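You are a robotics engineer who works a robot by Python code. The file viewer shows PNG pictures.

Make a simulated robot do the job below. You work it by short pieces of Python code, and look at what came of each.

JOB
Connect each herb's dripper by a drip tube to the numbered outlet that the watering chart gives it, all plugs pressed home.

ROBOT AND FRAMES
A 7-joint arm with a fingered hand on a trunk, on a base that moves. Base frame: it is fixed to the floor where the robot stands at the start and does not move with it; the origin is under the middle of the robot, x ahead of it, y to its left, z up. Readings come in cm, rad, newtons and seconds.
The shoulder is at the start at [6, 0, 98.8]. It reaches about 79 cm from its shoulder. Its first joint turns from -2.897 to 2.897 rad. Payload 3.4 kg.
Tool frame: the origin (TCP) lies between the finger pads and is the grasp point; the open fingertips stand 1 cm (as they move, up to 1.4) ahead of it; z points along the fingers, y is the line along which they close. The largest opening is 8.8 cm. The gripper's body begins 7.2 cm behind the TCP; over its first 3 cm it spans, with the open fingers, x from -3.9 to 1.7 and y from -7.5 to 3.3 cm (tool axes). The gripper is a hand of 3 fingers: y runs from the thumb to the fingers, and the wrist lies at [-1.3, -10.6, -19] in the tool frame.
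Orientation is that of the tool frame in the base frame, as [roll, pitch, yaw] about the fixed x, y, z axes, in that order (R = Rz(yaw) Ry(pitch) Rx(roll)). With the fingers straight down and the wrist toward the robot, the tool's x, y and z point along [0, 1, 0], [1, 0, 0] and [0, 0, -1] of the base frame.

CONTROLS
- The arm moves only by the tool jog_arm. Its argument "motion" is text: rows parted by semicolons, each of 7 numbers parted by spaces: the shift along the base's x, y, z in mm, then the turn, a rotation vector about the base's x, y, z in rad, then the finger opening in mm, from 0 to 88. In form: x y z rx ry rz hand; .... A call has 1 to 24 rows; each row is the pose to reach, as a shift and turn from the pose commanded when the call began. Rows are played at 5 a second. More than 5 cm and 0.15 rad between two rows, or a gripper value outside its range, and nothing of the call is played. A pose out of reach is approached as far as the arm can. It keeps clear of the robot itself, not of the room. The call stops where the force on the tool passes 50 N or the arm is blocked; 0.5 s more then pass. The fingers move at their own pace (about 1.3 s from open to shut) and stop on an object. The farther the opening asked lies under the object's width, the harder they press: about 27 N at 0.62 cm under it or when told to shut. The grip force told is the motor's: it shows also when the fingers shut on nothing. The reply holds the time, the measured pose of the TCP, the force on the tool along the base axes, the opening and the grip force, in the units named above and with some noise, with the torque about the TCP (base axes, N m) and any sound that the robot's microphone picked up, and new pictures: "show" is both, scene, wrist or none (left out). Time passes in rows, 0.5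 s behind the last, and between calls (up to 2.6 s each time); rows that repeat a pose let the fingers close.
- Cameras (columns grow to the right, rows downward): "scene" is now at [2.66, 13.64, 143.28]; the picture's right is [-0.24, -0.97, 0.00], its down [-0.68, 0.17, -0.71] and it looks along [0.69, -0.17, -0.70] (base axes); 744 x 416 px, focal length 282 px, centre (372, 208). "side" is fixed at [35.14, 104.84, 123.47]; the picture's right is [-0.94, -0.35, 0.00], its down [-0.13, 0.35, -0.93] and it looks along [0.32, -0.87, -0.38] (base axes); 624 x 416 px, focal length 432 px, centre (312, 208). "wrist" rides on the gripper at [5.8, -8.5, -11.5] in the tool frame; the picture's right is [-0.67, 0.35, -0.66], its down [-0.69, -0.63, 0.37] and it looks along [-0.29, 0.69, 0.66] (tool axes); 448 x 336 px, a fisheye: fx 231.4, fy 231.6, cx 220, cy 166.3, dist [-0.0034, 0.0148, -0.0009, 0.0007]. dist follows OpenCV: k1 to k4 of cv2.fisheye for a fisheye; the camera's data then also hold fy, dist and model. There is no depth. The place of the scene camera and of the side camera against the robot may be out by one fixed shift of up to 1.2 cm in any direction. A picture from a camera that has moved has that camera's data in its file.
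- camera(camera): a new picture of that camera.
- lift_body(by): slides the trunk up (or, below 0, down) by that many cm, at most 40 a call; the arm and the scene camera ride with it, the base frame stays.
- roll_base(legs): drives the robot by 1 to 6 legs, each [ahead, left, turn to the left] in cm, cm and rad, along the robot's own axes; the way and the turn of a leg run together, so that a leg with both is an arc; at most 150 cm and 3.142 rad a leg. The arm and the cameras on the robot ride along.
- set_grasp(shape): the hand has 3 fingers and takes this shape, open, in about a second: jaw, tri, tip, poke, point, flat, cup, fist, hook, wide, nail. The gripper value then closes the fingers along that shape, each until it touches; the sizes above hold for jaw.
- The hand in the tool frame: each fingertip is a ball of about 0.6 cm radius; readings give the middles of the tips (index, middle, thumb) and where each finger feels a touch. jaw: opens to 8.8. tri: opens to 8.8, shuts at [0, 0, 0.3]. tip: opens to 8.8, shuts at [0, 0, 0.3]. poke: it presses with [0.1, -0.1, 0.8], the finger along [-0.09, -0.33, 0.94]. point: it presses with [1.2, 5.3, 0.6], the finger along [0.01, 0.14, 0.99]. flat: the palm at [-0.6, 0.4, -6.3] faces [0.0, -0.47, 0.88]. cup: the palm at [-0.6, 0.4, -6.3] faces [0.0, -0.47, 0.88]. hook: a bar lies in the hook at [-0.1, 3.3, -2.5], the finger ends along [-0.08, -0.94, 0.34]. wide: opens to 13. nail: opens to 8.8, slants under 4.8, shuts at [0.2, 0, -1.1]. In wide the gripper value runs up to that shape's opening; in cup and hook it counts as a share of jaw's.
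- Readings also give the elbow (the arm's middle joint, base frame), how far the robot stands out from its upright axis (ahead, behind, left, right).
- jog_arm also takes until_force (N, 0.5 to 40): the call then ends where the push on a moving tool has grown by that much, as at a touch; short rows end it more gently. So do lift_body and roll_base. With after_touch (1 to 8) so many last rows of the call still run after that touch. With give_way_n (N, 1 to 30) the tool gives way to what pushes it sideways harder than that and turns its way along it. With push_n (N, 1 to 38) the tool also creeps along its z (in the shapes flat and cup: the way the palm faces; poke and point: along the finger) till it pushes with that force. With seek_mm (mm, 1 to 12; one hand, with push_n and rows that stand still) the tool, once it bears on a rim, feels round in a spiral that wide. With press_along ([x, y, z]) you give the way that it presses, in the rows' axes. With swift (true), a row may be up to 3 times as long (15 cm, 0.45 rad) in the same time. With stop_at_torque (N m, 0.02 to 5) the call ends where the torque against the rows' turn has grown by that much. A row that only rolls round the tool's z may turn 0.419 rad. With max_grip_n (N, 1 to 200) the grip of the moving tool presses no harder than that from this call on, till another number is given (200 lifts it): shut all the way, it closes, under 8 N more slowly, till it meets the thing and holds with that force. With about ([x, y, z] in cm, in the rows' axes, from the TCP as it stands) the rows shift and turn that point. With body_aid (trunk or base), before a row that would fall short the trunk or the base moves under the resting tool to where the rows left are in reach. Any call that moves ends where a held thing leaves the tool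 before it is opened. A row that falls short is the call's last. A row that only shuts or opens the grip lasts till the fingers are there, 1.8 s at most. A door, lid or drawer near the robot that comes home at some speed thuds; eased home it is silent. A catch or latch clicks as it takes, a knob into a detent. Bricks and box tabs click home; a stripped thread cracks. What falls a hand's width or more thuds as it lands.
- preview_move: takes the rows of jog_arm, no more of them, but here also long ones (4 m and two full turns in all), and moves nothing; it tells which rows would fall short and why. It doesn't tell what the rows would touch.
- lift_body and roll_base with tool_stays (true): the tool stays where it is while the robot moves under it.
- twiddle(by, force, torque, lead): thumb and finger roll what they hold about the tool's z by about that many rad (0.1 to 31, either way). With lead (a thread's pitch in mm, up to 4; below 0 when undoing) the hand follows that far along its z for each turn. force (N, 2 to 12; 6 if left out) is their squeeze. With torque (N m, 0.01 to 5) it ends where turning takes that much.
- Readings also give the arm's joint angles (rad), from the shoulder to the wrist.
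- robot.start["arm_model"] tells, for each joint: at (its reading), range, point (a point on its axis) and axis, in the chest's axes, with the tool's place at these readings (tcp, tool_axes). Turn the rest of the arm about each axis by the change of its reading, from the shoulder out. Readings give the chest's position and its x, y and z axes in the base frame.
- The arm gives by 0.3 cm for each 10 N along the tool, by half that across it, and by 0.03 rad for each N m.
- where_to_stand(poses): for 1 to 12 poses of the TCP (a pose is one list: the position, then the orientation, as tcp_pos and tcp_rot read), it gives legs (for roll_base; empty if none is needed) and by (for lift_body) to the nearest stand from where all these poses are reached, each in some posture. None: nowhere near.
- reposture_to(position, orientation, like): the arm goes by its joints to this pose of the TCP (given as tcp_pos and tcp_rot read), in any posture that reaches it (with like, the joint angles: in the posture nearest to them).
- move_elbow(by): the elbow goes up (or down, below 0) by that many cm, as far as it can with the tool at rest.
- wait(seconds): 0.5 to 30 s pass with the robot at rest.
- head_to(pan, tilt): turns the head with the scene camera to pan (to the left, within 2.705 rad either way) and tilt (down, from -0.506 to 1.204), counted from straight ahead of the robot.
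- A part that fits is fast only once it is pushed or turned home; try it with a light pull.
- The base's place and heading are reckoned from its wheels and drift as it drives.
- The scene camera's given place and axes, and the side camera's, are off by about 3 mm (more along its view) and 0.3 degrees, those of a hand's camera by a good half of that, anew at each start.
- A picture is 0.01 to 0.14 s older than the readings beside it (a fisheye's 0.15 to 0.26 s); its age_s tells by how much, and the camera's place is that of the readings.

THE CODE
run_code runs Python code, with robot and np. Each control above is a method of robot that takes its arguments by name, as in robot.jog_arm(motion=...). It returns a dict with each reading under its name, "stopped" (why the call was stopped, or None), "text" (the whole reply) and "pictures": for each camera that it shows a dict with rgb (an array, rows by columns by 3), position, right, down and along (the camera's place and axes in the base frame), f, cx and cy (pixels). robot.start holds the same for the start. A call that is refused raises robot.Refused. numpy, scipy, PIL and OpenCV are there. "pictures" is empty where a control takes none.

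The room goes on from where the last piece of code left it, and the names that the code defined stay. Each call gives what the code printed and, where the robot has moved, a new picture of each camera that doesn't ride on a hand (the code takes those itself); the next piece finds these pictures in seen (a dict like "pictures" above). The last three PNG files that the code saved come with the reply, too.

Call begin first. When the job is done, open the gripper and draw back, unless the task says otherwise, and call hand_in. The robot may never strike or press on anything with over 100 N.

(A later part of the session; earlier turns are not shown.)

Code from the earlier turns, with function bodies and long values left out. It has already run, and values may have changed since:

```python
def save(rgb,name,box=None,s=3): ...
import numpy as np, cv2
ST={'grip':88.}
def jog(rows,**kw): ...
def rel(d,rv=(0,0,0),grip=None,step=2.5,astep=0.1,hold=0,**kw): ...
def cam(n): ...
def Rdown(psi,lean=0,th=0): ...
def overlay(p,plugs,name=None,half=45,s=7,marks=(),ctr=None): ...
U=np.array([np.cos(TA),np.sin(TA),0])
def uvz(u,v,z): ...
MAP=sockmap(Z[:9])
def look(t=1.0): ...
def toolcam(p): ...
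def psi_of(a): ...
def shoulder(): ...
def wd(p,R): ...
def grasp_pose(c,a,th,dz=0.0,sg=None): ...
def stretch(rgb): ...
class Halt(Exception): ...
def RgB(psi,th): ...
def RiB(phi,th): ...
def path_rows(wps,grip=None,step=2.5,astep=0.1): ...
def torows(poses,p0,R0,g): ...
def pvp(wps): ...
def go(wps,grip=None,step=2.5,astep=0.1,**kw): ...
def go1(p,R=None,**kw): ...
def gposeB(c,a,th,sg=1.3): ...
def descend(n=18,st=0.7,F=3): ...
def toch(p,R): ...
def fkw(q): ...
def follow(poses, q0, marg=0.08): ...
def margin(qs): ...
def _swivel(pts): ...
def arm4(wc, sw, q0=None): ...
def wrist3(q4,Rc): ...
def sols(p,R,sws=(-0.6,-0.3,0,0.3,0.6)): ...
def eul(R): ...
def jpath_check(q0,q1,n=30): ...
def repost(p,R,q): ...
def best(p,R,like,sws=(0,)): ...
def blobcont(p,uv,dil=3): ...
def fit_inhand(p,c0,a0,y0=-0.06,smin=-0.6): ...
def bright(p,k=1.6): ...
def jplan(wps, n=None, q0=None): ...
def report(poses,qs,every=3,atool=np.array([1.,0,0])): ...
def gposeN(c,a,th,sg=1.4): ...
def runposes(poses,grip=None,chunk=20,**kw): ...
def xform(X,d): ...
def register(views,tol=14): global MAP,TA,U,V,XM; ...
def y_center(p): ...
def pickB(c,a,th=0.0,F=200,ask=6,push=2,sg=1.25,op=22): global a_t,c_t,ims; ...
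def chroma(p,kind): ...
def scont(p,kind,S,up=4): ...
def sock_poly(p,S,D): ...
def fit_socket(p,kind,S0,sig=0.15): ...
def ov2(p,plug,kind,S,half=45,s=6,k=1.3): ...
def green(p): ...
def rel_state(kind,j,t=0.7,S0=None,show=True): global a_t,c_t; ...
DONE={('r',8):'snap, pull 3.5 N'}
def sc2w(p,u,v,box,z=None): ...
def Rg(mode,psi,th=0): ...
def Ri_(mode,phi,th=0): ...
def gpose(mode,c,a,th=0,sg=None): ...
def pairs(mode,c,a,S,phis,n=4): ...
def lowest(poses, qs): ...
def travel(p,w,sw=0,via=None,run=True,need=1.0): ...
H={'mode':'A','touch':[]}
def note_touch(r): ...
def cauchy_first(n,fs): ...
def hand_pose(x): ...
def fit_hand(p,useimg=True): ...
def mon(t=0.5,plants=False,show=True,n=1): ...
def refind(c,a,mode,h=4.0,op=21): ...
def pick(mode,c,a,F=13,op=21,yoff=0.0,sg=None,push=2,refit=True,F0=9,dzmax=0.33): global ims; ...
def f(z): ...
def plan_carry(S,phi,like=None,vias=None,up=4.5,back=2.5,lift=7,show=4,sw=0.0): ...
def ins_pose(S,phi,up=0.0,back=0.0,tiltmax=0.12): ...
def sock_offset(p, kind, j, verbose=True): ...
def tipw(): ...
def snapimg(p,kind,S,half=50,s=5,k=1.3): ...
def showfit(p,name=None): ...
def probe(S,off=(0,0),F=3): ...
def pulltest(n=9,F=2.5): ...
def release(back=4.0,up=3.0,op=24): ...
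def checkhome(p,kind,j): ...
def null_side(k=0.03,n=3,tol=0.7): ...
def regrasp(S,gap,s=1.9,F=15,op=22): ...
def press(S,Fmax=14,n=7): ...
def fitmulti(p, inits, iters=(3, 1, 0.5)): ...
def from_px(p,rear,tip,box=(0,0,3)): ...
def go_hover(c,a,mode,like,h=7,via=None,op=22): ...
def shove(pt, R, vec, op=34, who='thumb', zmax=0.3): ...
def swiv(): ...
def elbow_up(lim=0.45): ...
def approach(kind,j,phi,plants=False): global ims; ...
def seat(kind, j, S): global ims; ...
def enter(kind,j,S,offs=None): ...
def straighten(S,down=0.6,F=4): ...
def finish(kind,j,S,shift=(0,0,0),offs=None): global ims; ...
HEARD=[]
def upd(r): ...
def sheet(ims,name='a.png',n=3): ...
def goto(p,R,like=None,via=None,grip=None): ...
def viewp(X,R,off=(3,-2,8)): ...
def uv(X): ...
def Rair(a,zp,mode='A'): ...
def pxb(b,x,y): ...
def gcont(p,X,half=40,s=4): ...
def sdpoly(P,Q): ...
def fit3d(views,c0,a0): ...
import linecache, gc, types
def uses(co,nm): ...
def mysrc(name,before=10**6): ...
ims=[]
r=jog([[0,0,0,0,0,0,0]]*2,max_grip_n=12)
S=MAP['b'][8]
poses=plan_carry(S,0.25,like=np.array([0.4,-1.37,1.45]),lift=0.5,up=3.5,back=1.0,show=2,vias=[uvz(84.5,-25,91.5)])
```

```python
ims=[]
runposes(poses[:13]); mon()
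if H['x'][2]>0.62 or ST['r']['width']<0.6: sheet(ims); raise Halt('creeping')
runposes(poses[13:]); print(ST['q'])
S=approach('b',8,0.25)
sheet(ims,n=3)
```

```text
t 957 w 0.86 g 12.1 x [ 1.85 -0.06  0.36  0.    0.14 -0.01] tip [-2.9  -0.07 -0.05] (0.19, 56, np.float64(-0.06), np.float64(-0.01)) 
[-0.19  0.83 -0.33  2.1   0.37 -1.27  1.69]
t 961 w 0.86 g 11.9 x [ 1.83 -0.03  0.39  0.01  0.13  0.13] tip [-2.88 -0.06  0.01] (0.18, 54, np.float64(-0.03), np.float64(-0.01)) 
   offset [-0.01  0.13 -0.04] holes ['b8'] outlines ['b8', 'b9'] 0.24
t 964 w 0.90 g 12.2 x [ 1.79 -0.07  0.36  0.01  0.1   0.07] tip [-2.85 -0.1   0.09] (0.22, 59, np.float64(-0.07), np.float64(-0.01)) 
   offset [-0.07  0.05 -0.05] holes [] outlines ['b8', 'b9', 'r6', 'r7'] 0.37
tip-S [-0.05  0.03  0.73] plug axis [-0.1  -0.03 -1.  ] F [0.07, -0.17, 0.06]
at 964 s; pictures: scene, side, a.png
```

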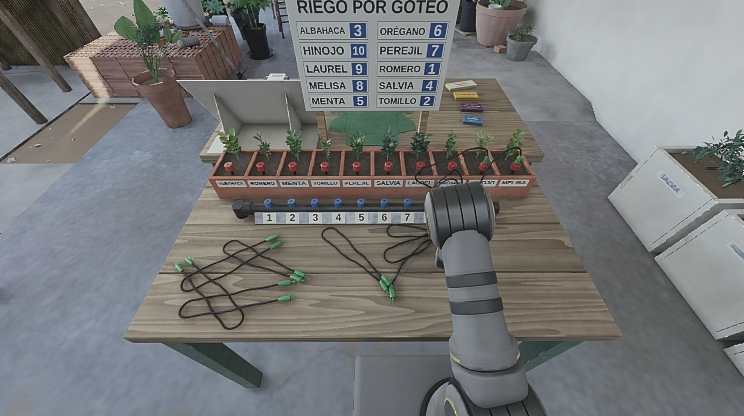

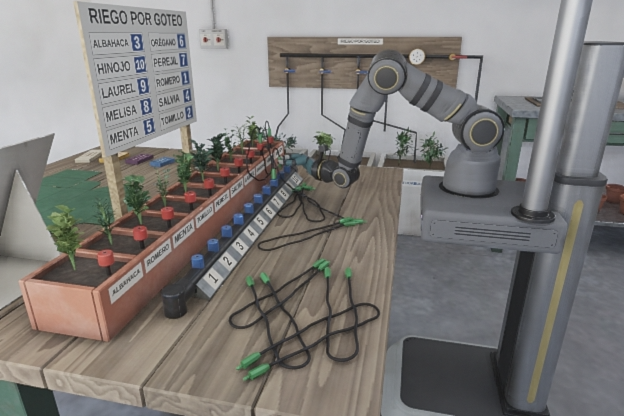

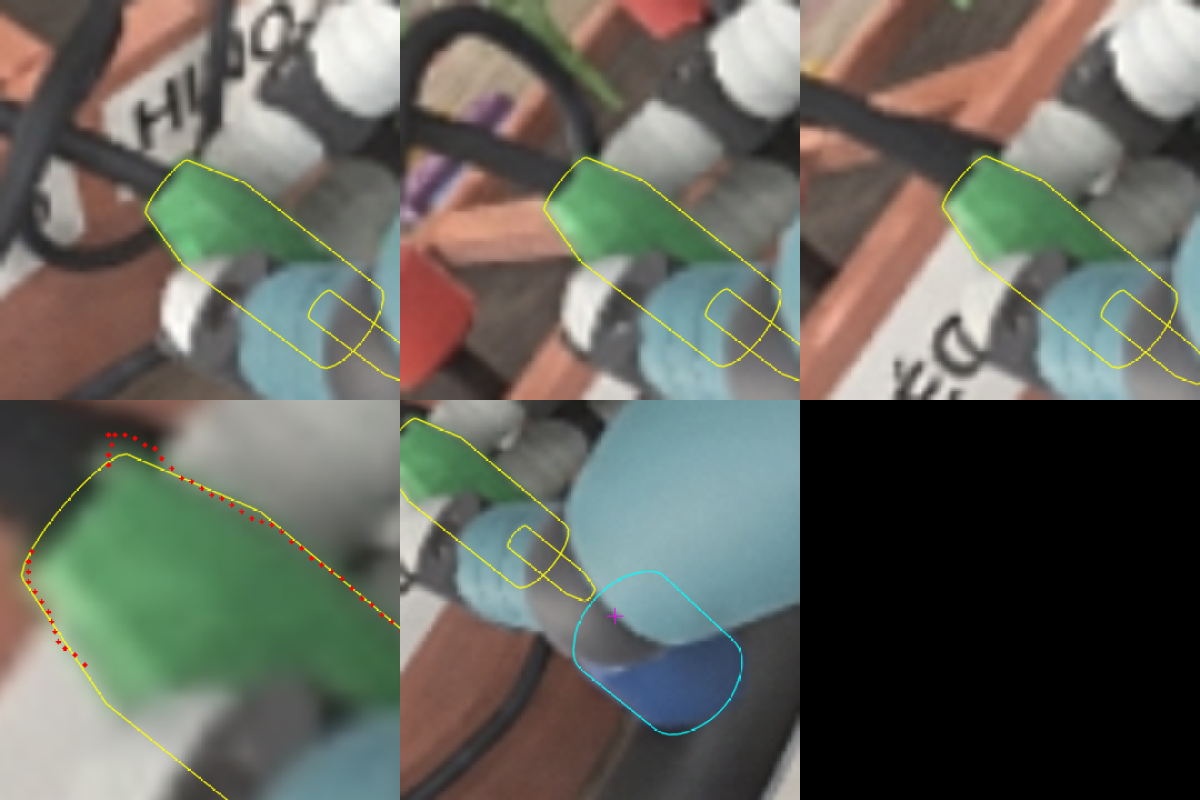

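```python
def lost():
    if ST['r']['width']<0.35:
        jog([[0,0,0,0,0,0,24]]*3); raise Halt('plug lost')
exec(mysrc('enter',121).replace("        if dep>0.33","        lost()\n        if dep>0.33"),globals())
finish('b',8,S)
print(DONE, HEARD[-3:])
```

```text
probe off [0. 0.] -> tip-S [ 0.02  0.04 -0.29] F [0.38, -0.13, 2.62] w 0.91 stopped  
t 971 w 0.95 g 11.7 x [ 1.8  -0.06  0.36 -0.    0.18  0.1 ] tip [-2.83 -0.05 -0.15] (0.13, 53, np.float64(-0.06), np.float64(-0.02)) 
probe off [ 0.21 -0.06] -> tip-S [ 0.34 -0.08 -0.18] F [0.36, -0.61, 1.81] w 0.92 stopped  
t 976 w 0.92 g 12.0 x [ 1.75 -0.03  0.38  0.01  0.14  0.1 ] tip [-2.8  -0.06 -0.02] (0.2, 55, np.float64(-0.04), np.float64(-0.02)) 
probe off [-0.21  0.06] -> tip-S [-0.12  0.05 -0.21] F [0.41, 0.49, 1.93] w 0.94 stopped  
t 981 w 0.92 g 12.1 x [ 1.76 -0.03  0.39 -0.01  0.15  0.05] tip [-2.81 -0.01 -0.03] (0.19, 54, np.float64(-0.03), np.float64(-0.04)) 
probe off [0.06 0.21] -> tip-S [ 0.09  0.06 -0.5 ] F [0.34, -1.08, 1.71] w 0.93 stopped  
  straighten by [-0.4 -0.2]
t 987 w 0.93 g 12.1 x [ 1.65 -0.03  0.4  -0.    0.05  0.13] tip [-2.72 -0.02  0.25] (0.14, 56, np.float64(-0.03), np.float64(-0.04)) 
  tip-S [-0.1   0.17 -0.57] axis [-0.05 -0.03 -1.  ] [1.94, -0.74, 3.9]
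  side force [ 1.38 -0.52  4.38]
  press [ 1.01 -0.41  6.41] depth 0.71 0.81 [] 
  press [ 0.81 -0.14  9.16] depth 0.77 0.8 [] 
  press [0.93 0.25 8.33] depth 0.94 0.84 [] 
   ** heard snap 995.0
  press [ 0.85 -0.43  9.82] depth 1.28 0.83 ['snap'] 
pull -3.72 steps 2
gap of b 8 = -0.07
{('r', 8): 'snap, pull 3.5 N', ('b', 9): 'snap, pull -2.5', ('b', 7): 'snap, pull -2.6, gap -0.04', ('r', 9): 'no snap logged; flush, pull 6.9 N', ('b', 8): 'snap, pull -3.7, gap -0.07'} [(995.0, 'snap')]
at 1004 s; pictures: scene, side, c.png
```

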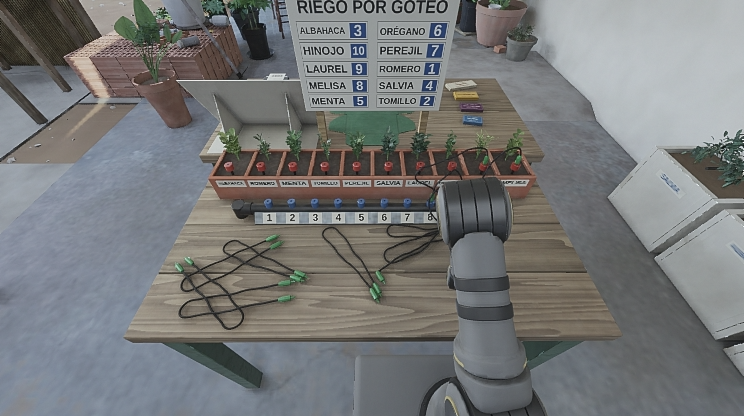

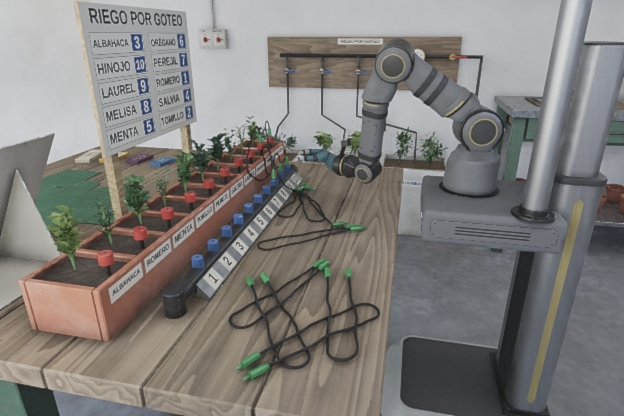

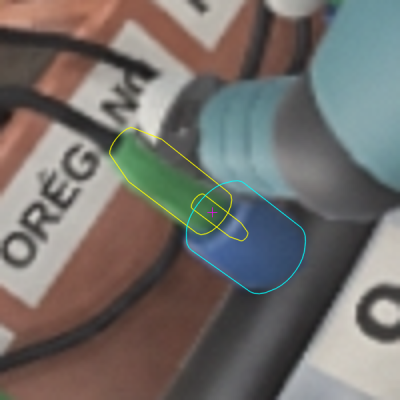

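```python
rel(-U*2+np.array([0,0,9.])); 
R=Rdown(-1.44,0.0); p=uvz(72,-18,95)
v1=goto(p,R,like=[0.3,0.5,-0.5],via=uvz(74,-22,101),grip=24)
save(bright(v1,1.3)['rgb'],'a.png',(0,0,336,336),4)
```

```text
goto q [ 0.19 -0.04 -0.    2.2   0.33  0.37 -0.47] 0 0.36677082924937654
travel rows 22 clear 10.8 end [73.9  -9.04 94.79]
at 1013 s; pictures: scene, side, a.png
```

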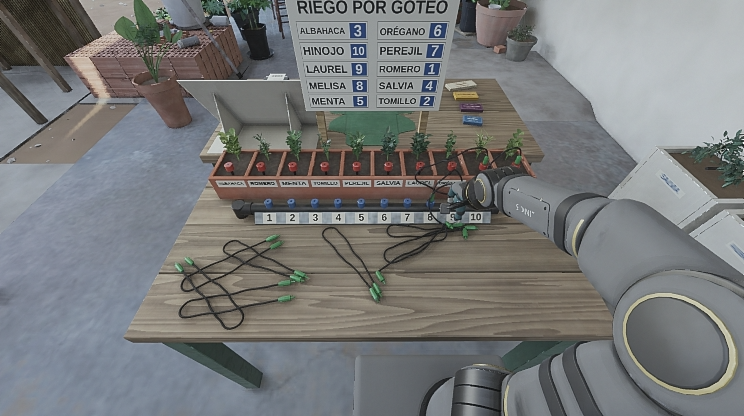

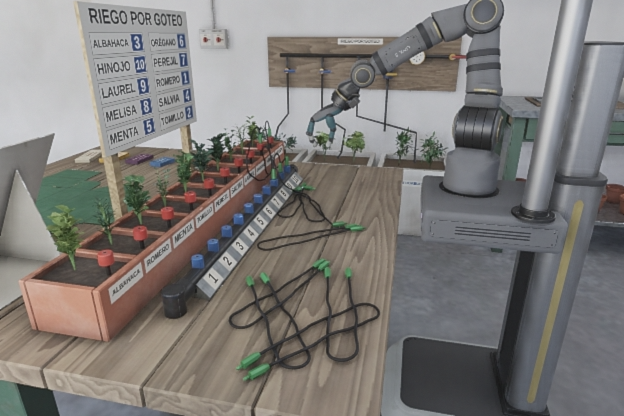

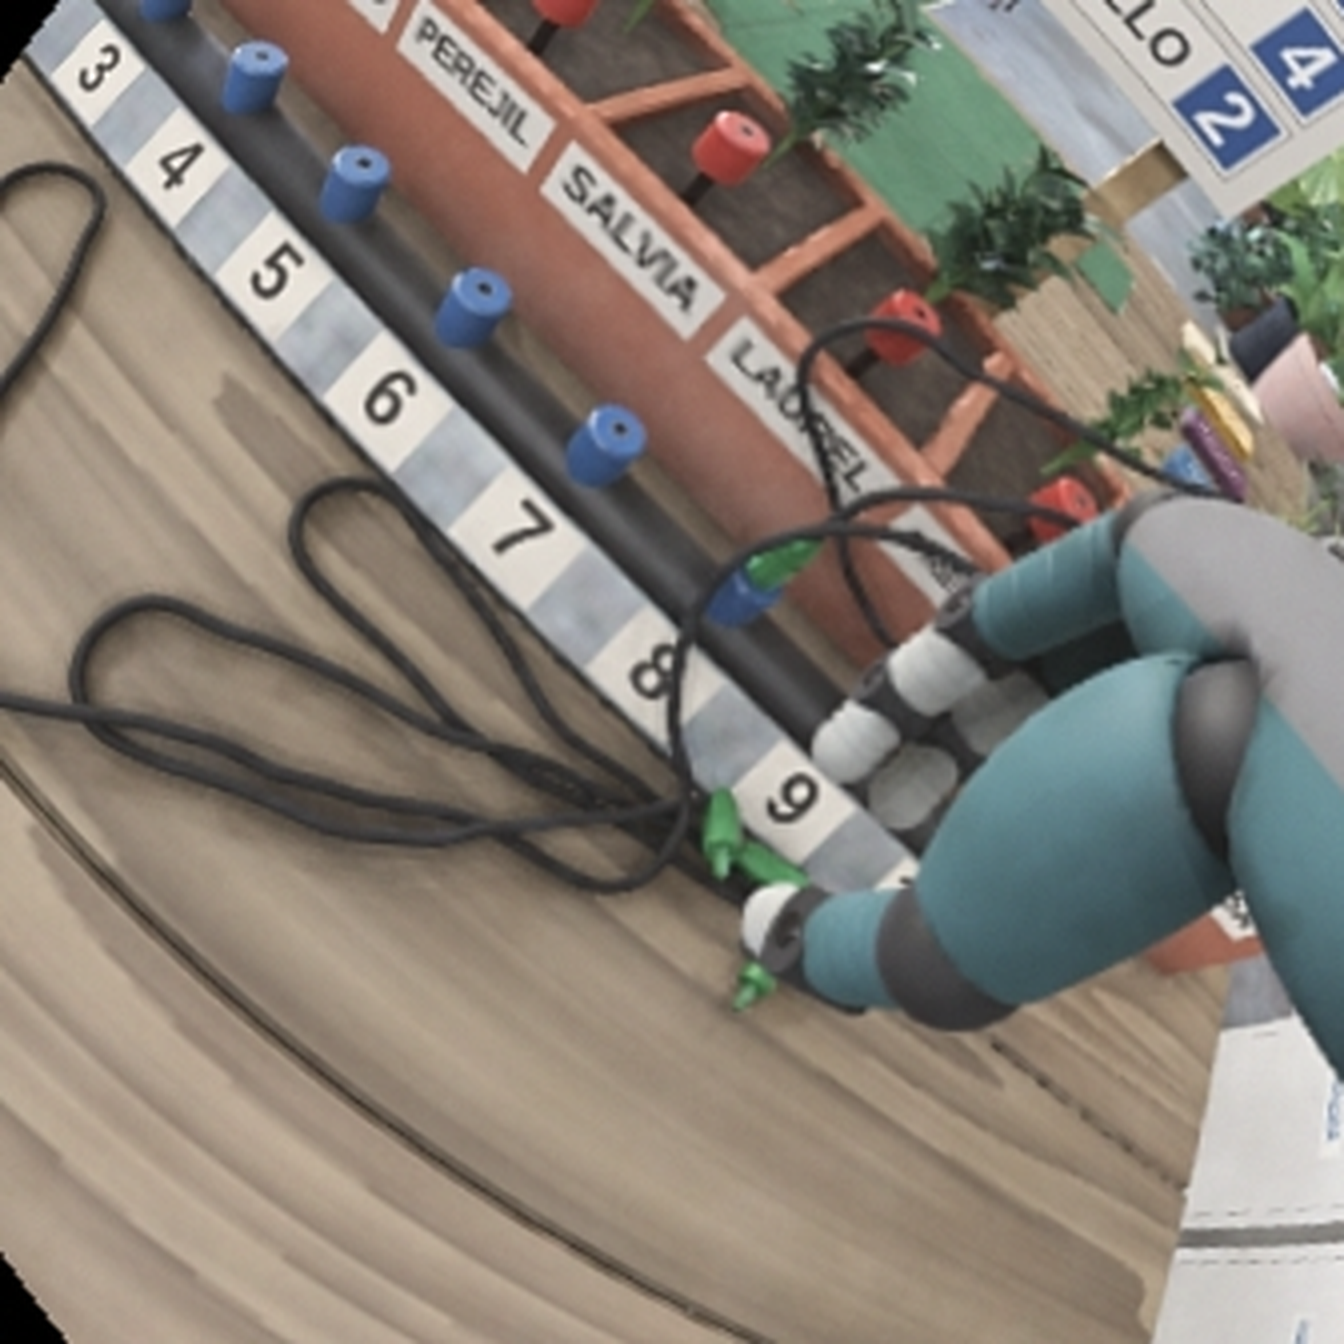

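```python
for n in ['pick','gpose','Rg','Rdown','mon','ins_pose','hand_pose','from_px','lowest']:
    print(mysrc(n,121)); print()
sc=cam('scene'); SCp=sc; save(sc['rgb'],'a.png',(310,190,490,320),7)
```

```text
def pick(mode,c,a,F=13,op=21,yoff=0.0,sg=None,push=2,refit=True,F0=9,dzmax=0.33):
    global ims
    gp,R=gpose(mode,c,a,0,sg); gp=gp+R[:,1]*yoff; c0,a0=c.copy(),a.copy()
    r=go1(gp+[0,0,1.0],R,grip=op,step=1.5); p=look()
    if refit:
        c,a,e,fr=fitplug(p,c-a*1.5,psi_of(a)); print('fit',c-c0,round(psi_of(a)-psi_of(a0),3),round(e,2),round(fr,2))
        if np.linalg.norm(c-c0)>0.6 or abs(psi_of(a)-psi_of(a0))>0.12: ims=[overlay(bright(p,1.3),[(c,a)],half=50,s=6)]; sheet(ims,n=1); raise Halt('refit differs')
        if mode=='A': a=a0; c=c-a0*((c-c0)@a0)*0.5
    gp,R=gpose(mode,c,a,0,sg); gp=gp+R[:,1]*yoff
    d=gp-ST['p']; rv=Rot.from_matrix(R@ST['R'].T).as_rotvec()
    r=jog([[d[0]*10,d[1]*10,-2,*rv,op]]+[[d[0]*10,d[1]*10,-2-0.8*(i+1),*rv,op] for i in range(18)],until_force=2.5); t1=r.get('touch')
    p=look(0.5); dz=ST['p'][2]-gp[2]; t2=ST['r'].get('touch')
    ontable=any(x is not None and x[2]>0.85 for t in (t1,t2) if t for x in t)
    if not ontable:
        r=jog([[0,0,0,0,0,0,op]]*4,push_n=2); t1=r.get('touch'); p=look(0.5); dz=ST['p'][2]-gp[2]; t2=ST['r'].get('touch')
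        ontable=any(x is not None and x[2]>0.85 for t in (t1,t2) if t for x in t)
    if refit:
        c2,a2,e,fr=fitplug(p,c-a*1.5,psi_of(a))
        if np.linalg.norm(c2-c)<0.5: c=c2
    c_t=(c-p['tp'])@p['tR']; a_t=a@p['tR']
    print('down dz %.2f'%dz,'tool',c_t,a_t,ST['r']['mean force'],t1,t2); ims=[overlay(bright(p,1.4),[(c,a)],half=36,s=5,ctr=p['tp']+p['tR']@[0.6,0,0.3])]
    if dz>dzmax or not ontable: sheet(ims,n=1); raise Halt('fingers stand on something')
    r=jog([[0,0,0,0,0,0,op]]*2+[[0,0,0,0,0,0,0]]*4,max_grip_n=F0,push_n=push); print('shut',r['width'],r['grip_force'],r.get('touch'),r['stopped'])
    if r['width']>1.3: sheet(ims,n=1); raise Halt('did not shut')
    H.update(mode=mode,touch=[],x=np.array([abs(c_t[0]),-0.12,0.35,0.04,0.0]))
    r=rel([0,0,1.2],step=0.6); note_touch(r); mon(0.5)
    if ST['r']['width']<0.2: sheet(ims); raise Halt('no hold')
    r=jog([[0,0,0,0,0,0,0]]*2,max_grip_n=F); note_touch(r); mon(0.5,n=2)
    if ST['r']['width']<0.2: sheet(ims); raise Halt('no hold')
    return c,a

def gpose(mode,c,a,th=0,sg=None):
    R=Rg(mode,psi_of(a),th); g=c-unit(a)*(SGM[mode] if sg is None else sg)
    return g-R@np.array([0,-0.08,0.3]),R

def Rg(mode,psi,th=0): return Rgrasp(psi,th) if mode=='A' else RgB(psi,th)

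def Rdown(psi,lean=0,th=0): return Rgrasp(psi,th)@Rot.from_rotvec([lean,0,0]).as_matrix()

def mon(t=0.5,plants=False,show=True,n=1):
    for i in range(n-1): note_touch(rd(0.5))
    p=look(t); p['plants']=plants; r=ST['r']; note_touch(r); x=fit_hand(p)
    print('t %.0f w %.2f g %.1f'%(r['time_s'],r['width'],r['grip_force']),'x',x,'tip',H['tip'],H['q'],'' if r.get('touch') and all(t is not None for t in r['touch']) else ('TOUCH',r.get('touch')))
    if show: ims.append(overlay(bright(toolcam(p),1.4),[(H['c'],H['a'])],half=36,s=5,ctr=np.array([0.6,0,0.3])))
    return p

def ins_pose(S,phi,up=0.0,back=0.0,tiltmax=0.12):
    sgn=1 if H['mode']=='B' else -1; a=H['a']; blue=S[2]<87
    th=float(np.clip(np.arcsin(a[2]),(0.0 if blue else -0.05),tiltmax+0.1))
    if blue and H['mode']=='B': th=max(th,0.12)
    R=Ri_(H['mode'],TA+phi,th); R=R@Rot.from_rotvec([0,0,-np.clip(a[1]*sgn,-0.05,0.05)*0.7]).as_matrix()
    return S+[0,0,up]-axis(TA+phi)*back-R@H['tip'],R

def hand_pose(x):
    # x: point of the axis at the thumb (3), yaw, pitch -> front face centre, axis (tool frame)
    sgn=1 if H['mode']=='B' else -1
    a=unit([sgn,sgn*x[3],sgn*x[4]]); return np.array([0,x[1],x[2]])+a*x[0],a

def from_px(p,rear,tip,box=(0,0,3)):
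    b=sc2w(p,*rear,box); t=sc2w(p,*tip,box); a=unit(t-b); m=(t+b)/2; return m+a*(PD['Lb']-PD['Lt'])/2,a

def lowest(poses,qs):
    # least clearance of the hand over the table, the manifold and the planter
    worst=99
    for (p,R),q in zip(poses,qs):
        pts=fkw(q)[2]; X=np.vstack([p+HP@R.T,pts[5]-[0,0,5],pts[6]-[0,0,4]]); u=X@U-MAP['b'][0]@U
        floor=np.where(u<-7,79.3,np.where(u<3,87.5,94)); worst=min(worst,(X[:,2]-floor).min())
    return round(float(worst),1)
at 1013 s; pictures: a.png
```

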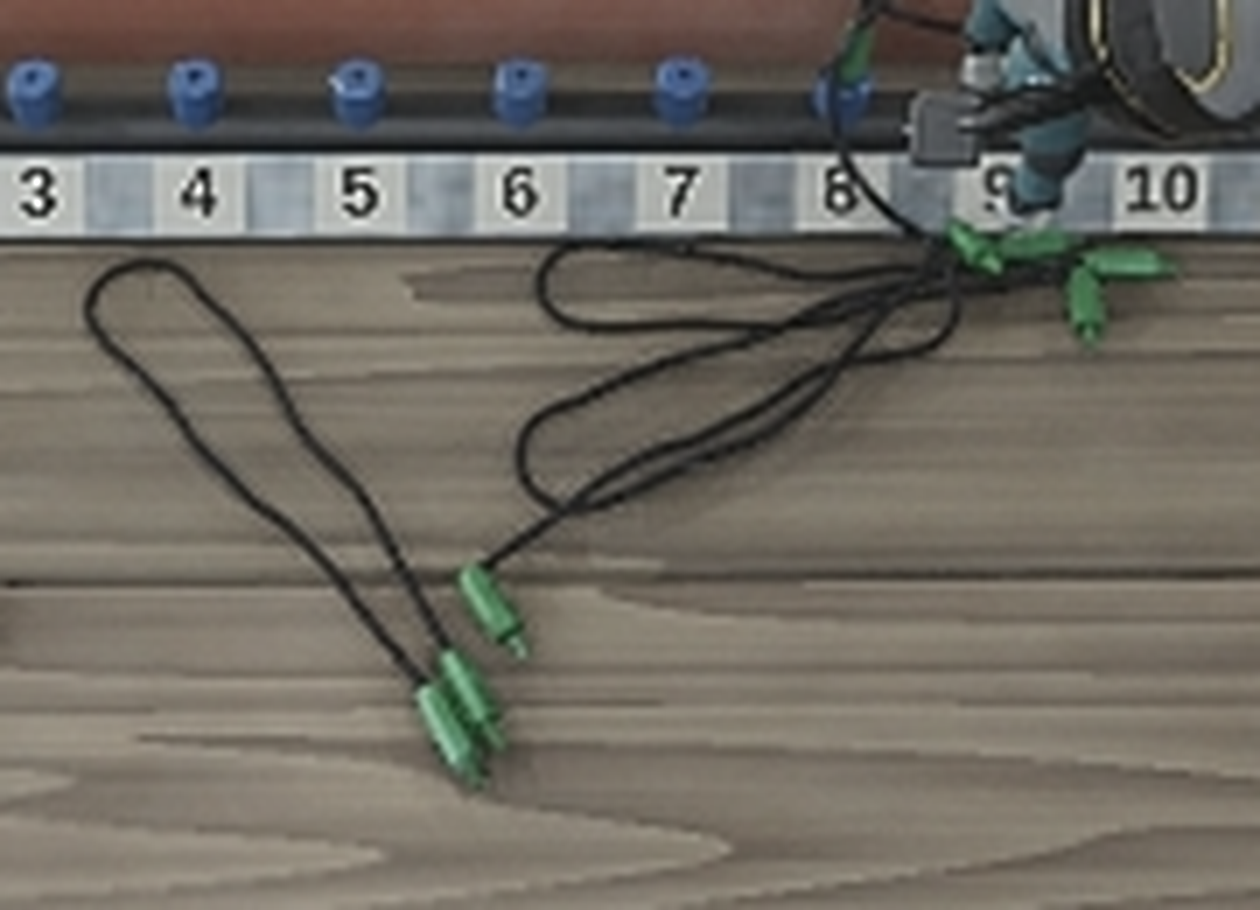

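```python
box=(310,190,7)
c,a=from_px(SCp,(468,568),(522,655),box); print(c,uv(c),np.degrees(psi_of(a)))
o=pairs('A',c,a,MAP['r'][6],[-0.2,0.0,-0.35])
o2=pairs('B',c,a,MAP['r'][6],[-0.45])
```

```text
[62.37  7.05 78.57] [62.76 -0.65 78.57] -144.3330943998719
A 1.6 phi -0.2 g [-0.71  0.52 -0.    2.09  2.29 -0.89 -0.68] 0 i [-0.3   1.09  0.    1.26  1.26 -1.27  0.83]
A 1.63 phi -0.2 g [-0.14  0.63  0.62  2.09  1.98 -1.13 -0.51] 0.35 i [-0.3   1.09  0.    1.26  1.26 -1.27  0.83]
A 1.73 phi -0.35 g [-0.71  0.52 -0.    2.09  2.29 -0.89 -0.68] 0 i [-0.33  1.2   0.    1.04  1.42 -1.38  0.68]
A 1.77 phi -0.35 g [-0.14  0.63  0.62  2.09  1.98 -1.13 -0.51] 0.35 i [-0.33  1.2   0.    1.04  1.42 -1.38  0.68]
wd grasp 34.8 35.0 ins [50.4, 47.2, 53.2]
B 2.0 phi -0.45 g [ 0.34  0.71  0.55  1.91  0.33  0.88 -2.18] 0.35 i [ 0.02  0.8   0.    1.73 -0.26 -0.98 -1.42]
B 2.02 phi -0.45 g [-0.14  0.62 -0.    1.91  0.73  1.01 -2.46] 0 i [ 0.02  0.8   0.    1.73 -0.26 -0.98 -1.42]
B 2.16 phi -0.45 g [-0.14  0.62 -0.    1.91 -2.42 -1.01  0.68] 0 i [ 0.02  0.8   0.    1.73 -0.26 -0.98 -1.42]
B 2.37 phi -0.45 g [-0.61  0.71 -0.55  1.91 -2.1  -1.21  0.5 ] -0.35 i [ 0.02  0.8   0.    1.73 -0.26 -0.98 -1.42]
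wd grasp 38.8 39.0 ins [42.7]
at 1013 s; pictures: none, as the robot has not moved
```

```python
go_hover(c,a,'A',np.array([2.29,-0.89,-0.68]),h=7)
print(ST['q'])
c,a=refind(c,a,'A')
w=ST['w']; gp,R=gpose('A',c,a)
marks=[gp+R@np.array(x) for x in ([0,-1.85,0.4],[0.5,1.75,0.4],[-0.9,1.75,0.4],[0,-2.5,0.7],[0.5,2.4,0.7],[-0.9,2.4,0.7])]
overlay(bright(w,1.3),[(c,a)],'a.png',half=70,s=7,marks=marks)
```

```text
travel rows 22 clear 10.2 end [61.15  6.17 85.57]
[-1.35  0.3  -0.65  2.22  2.56 -0.91 -0.96]
refind [62.17  6.5  78.57] -2.454 0.12 1.0
at 1022 s; pictures: scene, side, b.png, a.png
```

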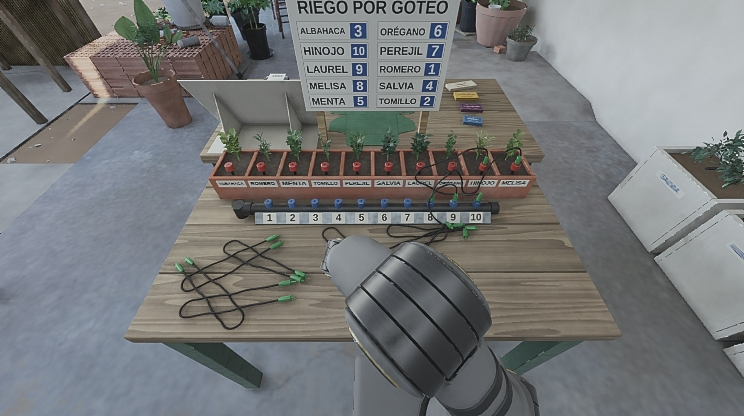

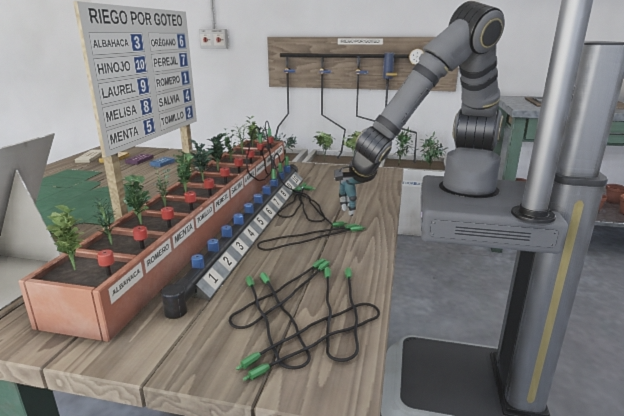

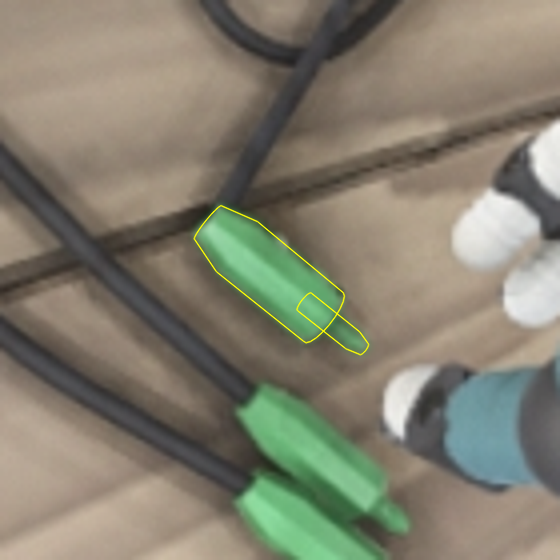

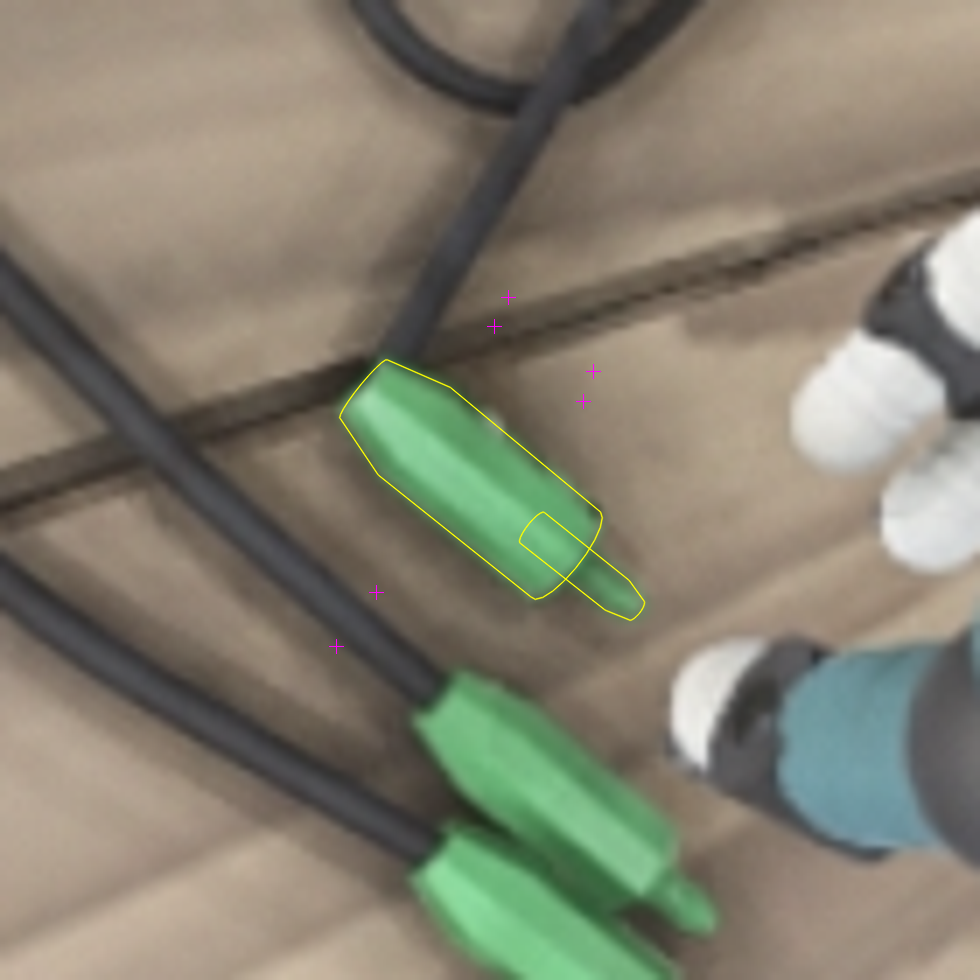

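```python
s_=mysrc('pick',121).replace("def pick(mode,c,a,F=13,op=21,yoff=0.0,sg=None,push=2,refit=True,F0=9,dzmax=0.33)","def pick2(mode,c,a,F=12,op=21,yoff=0.0,sg=None,push=2,refit=True,F0=8,dzmax=0.33,lean=0.04,post=7)")
s_=s_.replace("gp,R=gpose(mode,c,a,0,sg);","gp,R=gpose(mode,c,a,0,sg); R=R@Rot.from_rotvec([lean,0,0]).as_matrix();")
s_=s_.replace("    H.update(mode=mode","""    if post:
        z0=np.array(r['tcp_pos'])[2]; r=jog([[0,0,0,0,0,0,0]]*6,max_grip_n=F0,push_n=post); print('post',r['width'],r['grip_force'],r.get('touch'),'sank %.2f'%(z0-r['tcp_pos'][2]),r.get('mean force'))
    H.update(mode=mode""").replace("r=rel([0,0,1.2],step=0.6)","r=rel([0,0,1.4],step=0.5)").replace("if ST['r']['width']<0.2: sheet(ims); raise Halt('no hold')","if ST['r']['width']<0.3: sheet(ims); jog([[0,0,0,0,0,0,24]]*3); raise Halt('no hold')")
exec(s_,globals()); PICK2=s_
ims=[]
pick2('A',c,a,op=20,yoff=0.3)
sheet(ims+[showfit(ST['w'])],n=4)
```

```text
fit [ 0.02 -0.16  0.  ] -0.012 0.26 0.72
down dz 0.21 tool [-1.54 -0.32  0.51] [-1.  0. -0.] [0.15, -0.41, 1.03] [[0.96, 1.61, 1.05], [-1.0, 1.42, 1.0], None] [[0.89, 1.63, 1.02], [-0.61, 1.36, 1.01], None]
shut 0.83 8.0 [[0.56, 0.51, 0.42], [-0.97, 0.56, 0.4], [0.1, -0.63, 0.24]] None
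post 0.82 7.8 [[0.62, 0.7, 0.61], [-0.92, 0.7, 0.54], [0.05, -0.78, 0.17]] sank 0.03 [1.06, -0.3, 5.2]
t 1033 w 0.69 g 8.4 x [ 1.4  -0.13  0.48  0.    0.03  0.14] tip [-2.48 -0.13  0.4 ] (0.15, 58, np.float64(-0.13), np.float64(-0.05)) 
t 1034 w 0.72 g 11.9 x [ 1.34 -0.11  0.46  0.02  0.06  0.27] tip [-2.42 -0.15  0.32] (0.22, 61, np.float64(-0.11), np.float64(-0.01))
at 1034 s; pictures: scene, side, a.png
```

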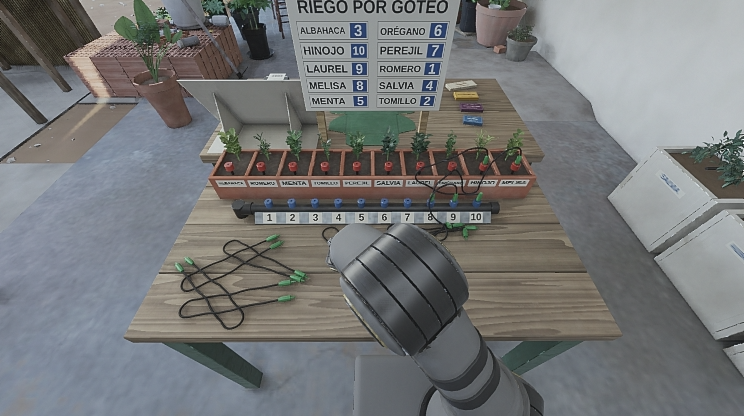

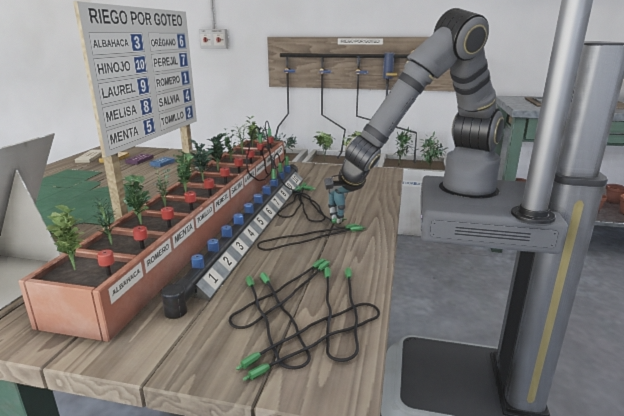

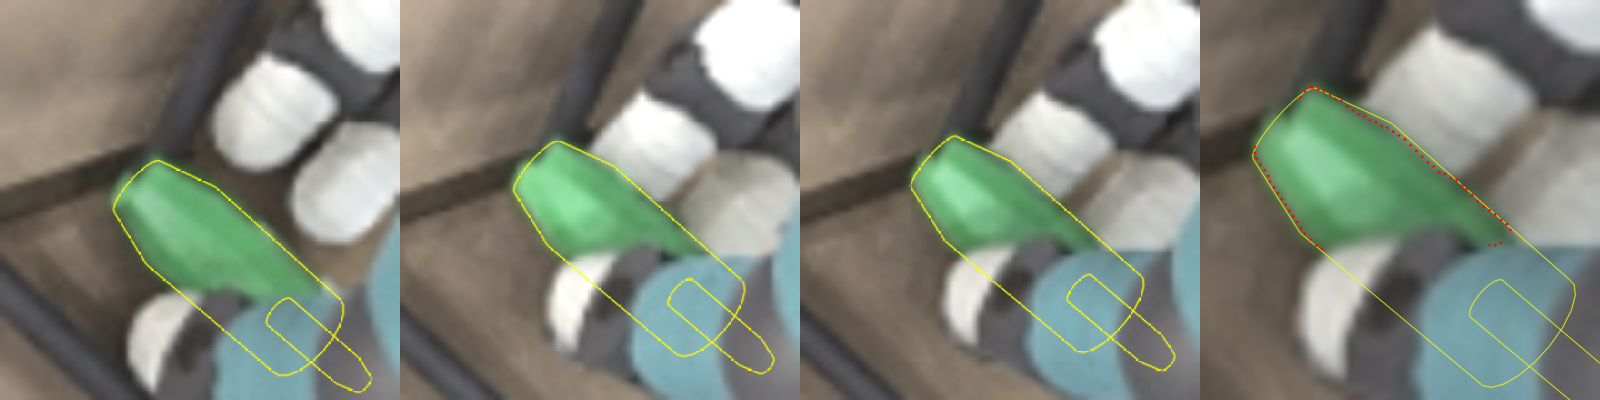

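```python
S=MAP['r'][6]
poses=plan_carry(S,-0.2,like=np.array([1.26,-1.27,0.83]),lift=7,up=4.0,back=2.5,show=4,vias=[uvz(76,-8,98)])
def carry(poses,cuts,zmax=0.64):
    i0=0
    for i in list(cuts)+[len(poses)]:
        runposes(poses[i0:i]); i0=i; mon(0.5); lost()
        if i<len(poses) and (H['x'][2]>zmax or abs(H['x'][4])>0.3): sheet(ims); raise Halt('creeping at %d'%i)
ims=[]
carry(poses[:len(poses)*6//10],[8])
sheet(ims); save(bright(ST['w'],1.2)['rgb'],'b.png',None,2)
sd=cam('side'); save(sd['rgb'],'c.png',(230,110,380,250),8)
```

```text
0 [63.7   7.14 81.81] plug [-0.78 -0.62  0.02] low 80.8 [-1.22  0.42 -0.58  2.2   2.55 -0.71 -0.96]
4 [64.86  6.64 88.14] plug [-0.81 -0.57 -0.16] low 87.2 [-1.67  0.25 -1.05  2.28  2.49 -0.74 -0.87]
8 [69.99  4.3  92.52] plug [-0.84 -0.39 -0.37] low 91.6 [-1.49  0.21 -0.92  2.21  2.23 -0.87 -0.5 ]
12 [75.12  1.95 96.9 ] plug [-0.75 -0.24 -0.61] low 96.1 [-1.13  0.22 -0.6   2.13  1.96 -0.99 -0.13]
16 [81.46  0.48 97.67] plug [-0.58 -0.15 -0.8 ] low 96.8 [-0.66  0.41 -0.2   1.96  1.7  -1.12  0.24]
20 [88.19 -0.71 97.23] plug [-0.3  -0.07 -0.95] low 94.3 [-0.44  0.68 -0.05  1.73  1.44 -1.24  0.61]
23 [93.24 -1.6  96.91] plug [-0.01  0.01 -1.  ] low 89.6 [-0.33  0.92 -0.    1.47  1.24 -1.34  0.89]
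clear 7.3
every row is in reach
t 1037 w 0.73 g 12.1 x [ 1.36 -0.12  0.46  0.    0.06  0.27] tip [-2.43 -0.13  0.3 ] (0.19, 58, np.float64(-0.11), np.float64(-0.02)) 
t 1039 w 0.73 g 11.9 x [ 1.22 -0.11  0.49  0.03 -0.04  0.11] tip [-2.3  -0.18  0.58] (0.46, 62, np.float64(-0.11), np.float64(-0.01))
at 1039 s; pictures: scene, side, a.png, b.png, c.png
```

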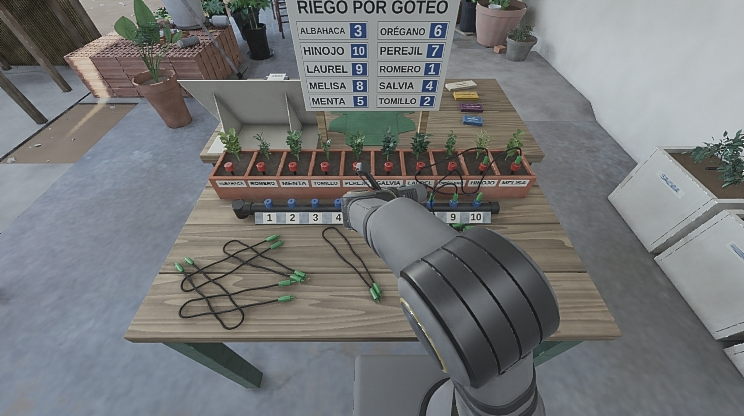

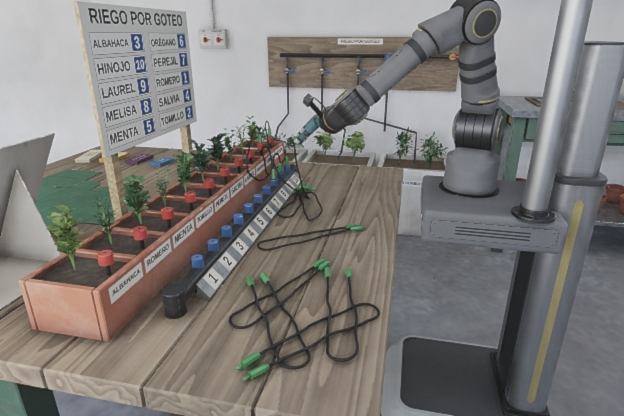

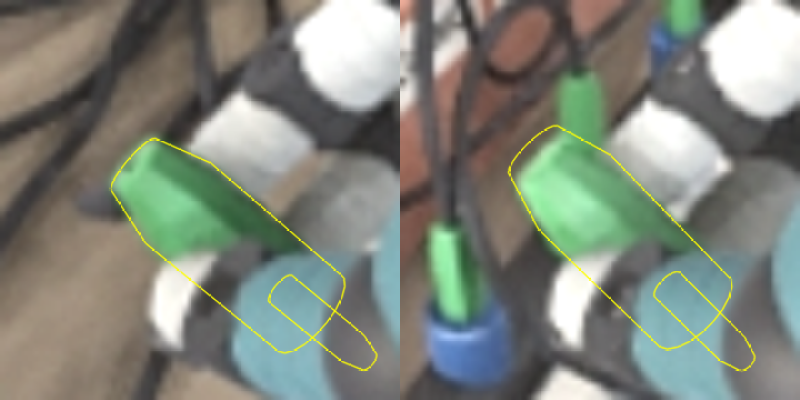

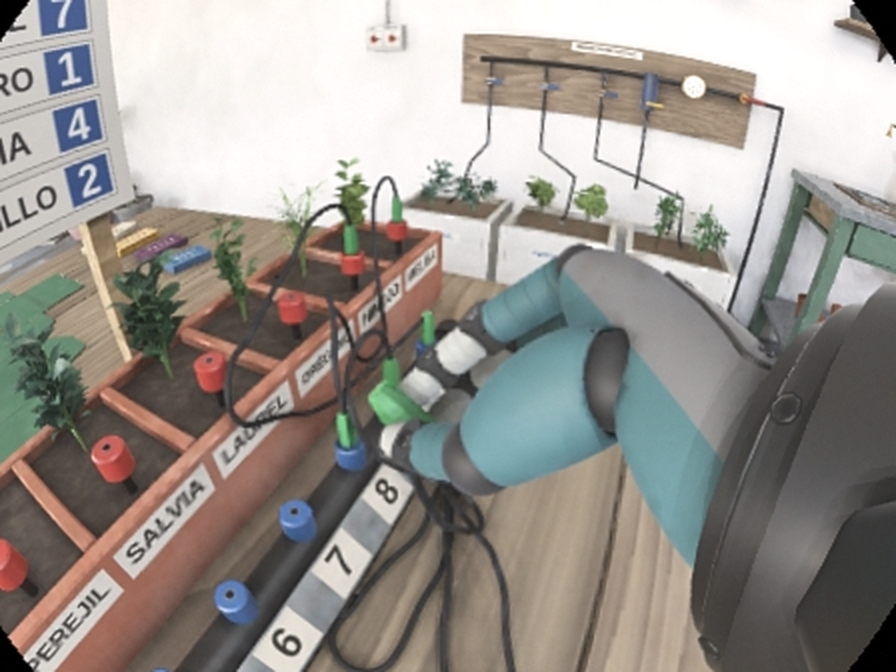

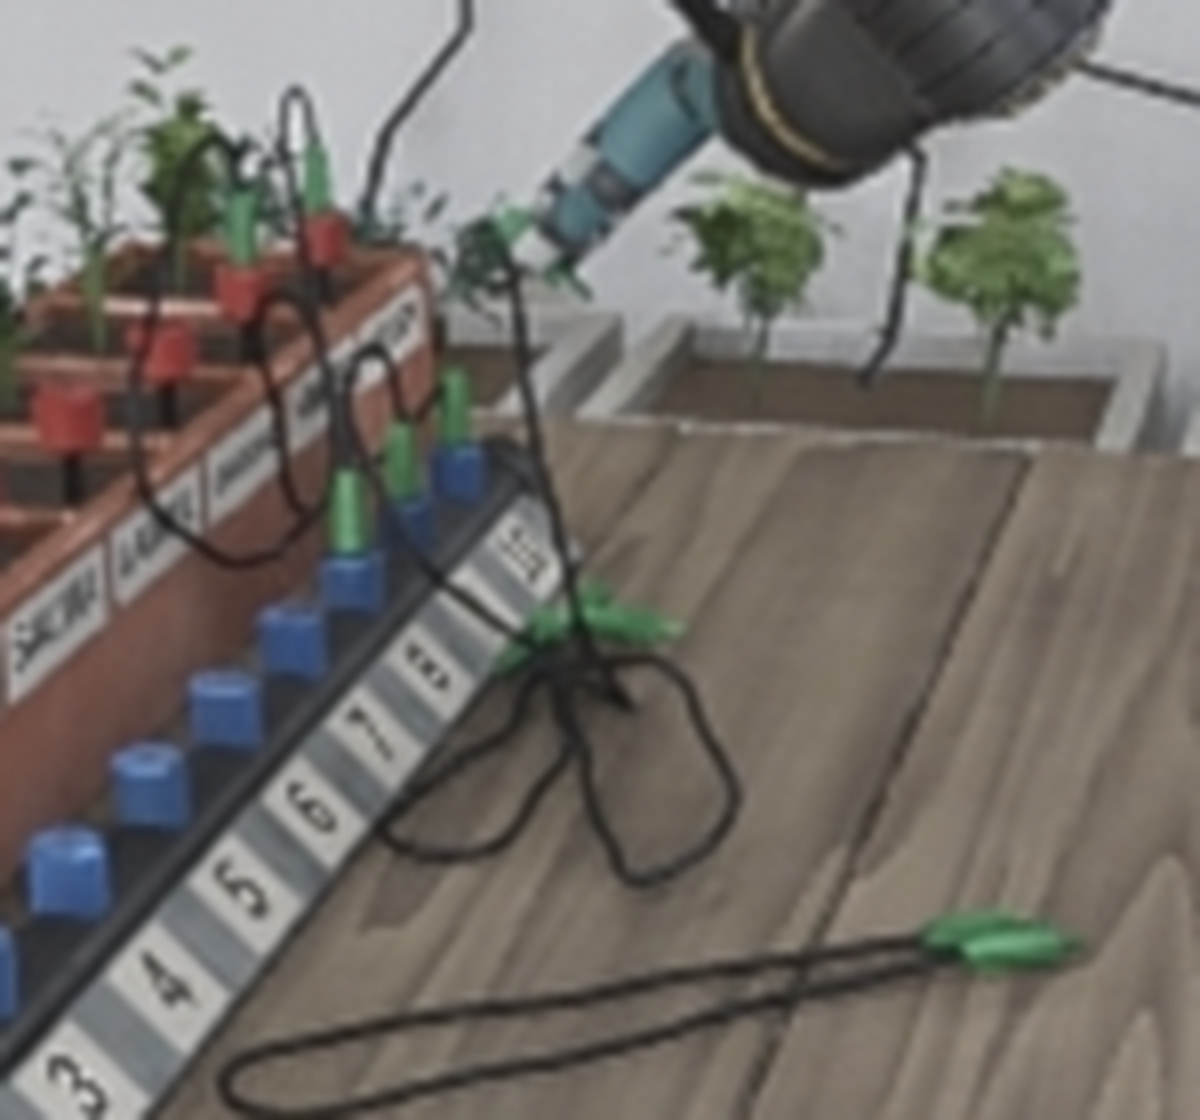

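```python
ims=[]
H['x']=np.array([1.36,-0.12,0.46,0,0.06]); 
runposes(poses[len(poses)*6//10:]); mon(0.5,plants=True); lost()
sheet(ims+[showfit(ST['w'])]); save(bright(ST['w'],1.2)['rgb'],'b.png',None,2)
sd=cam('side'); save(sd['rgb'],'c.png',(200,100,350,240),8)
```

```text
t 1042 w 0.65 g 11.8 x [ 1.43 -0.11  0.45  0.01  0.04  0.24] tip [-2.51 -0.13  0.34] (0.15, 60, np.float64(-0.11), np.float64(-0.01))
at 1043 s; pictures: scene, side, a.png, b.png, c.png
```

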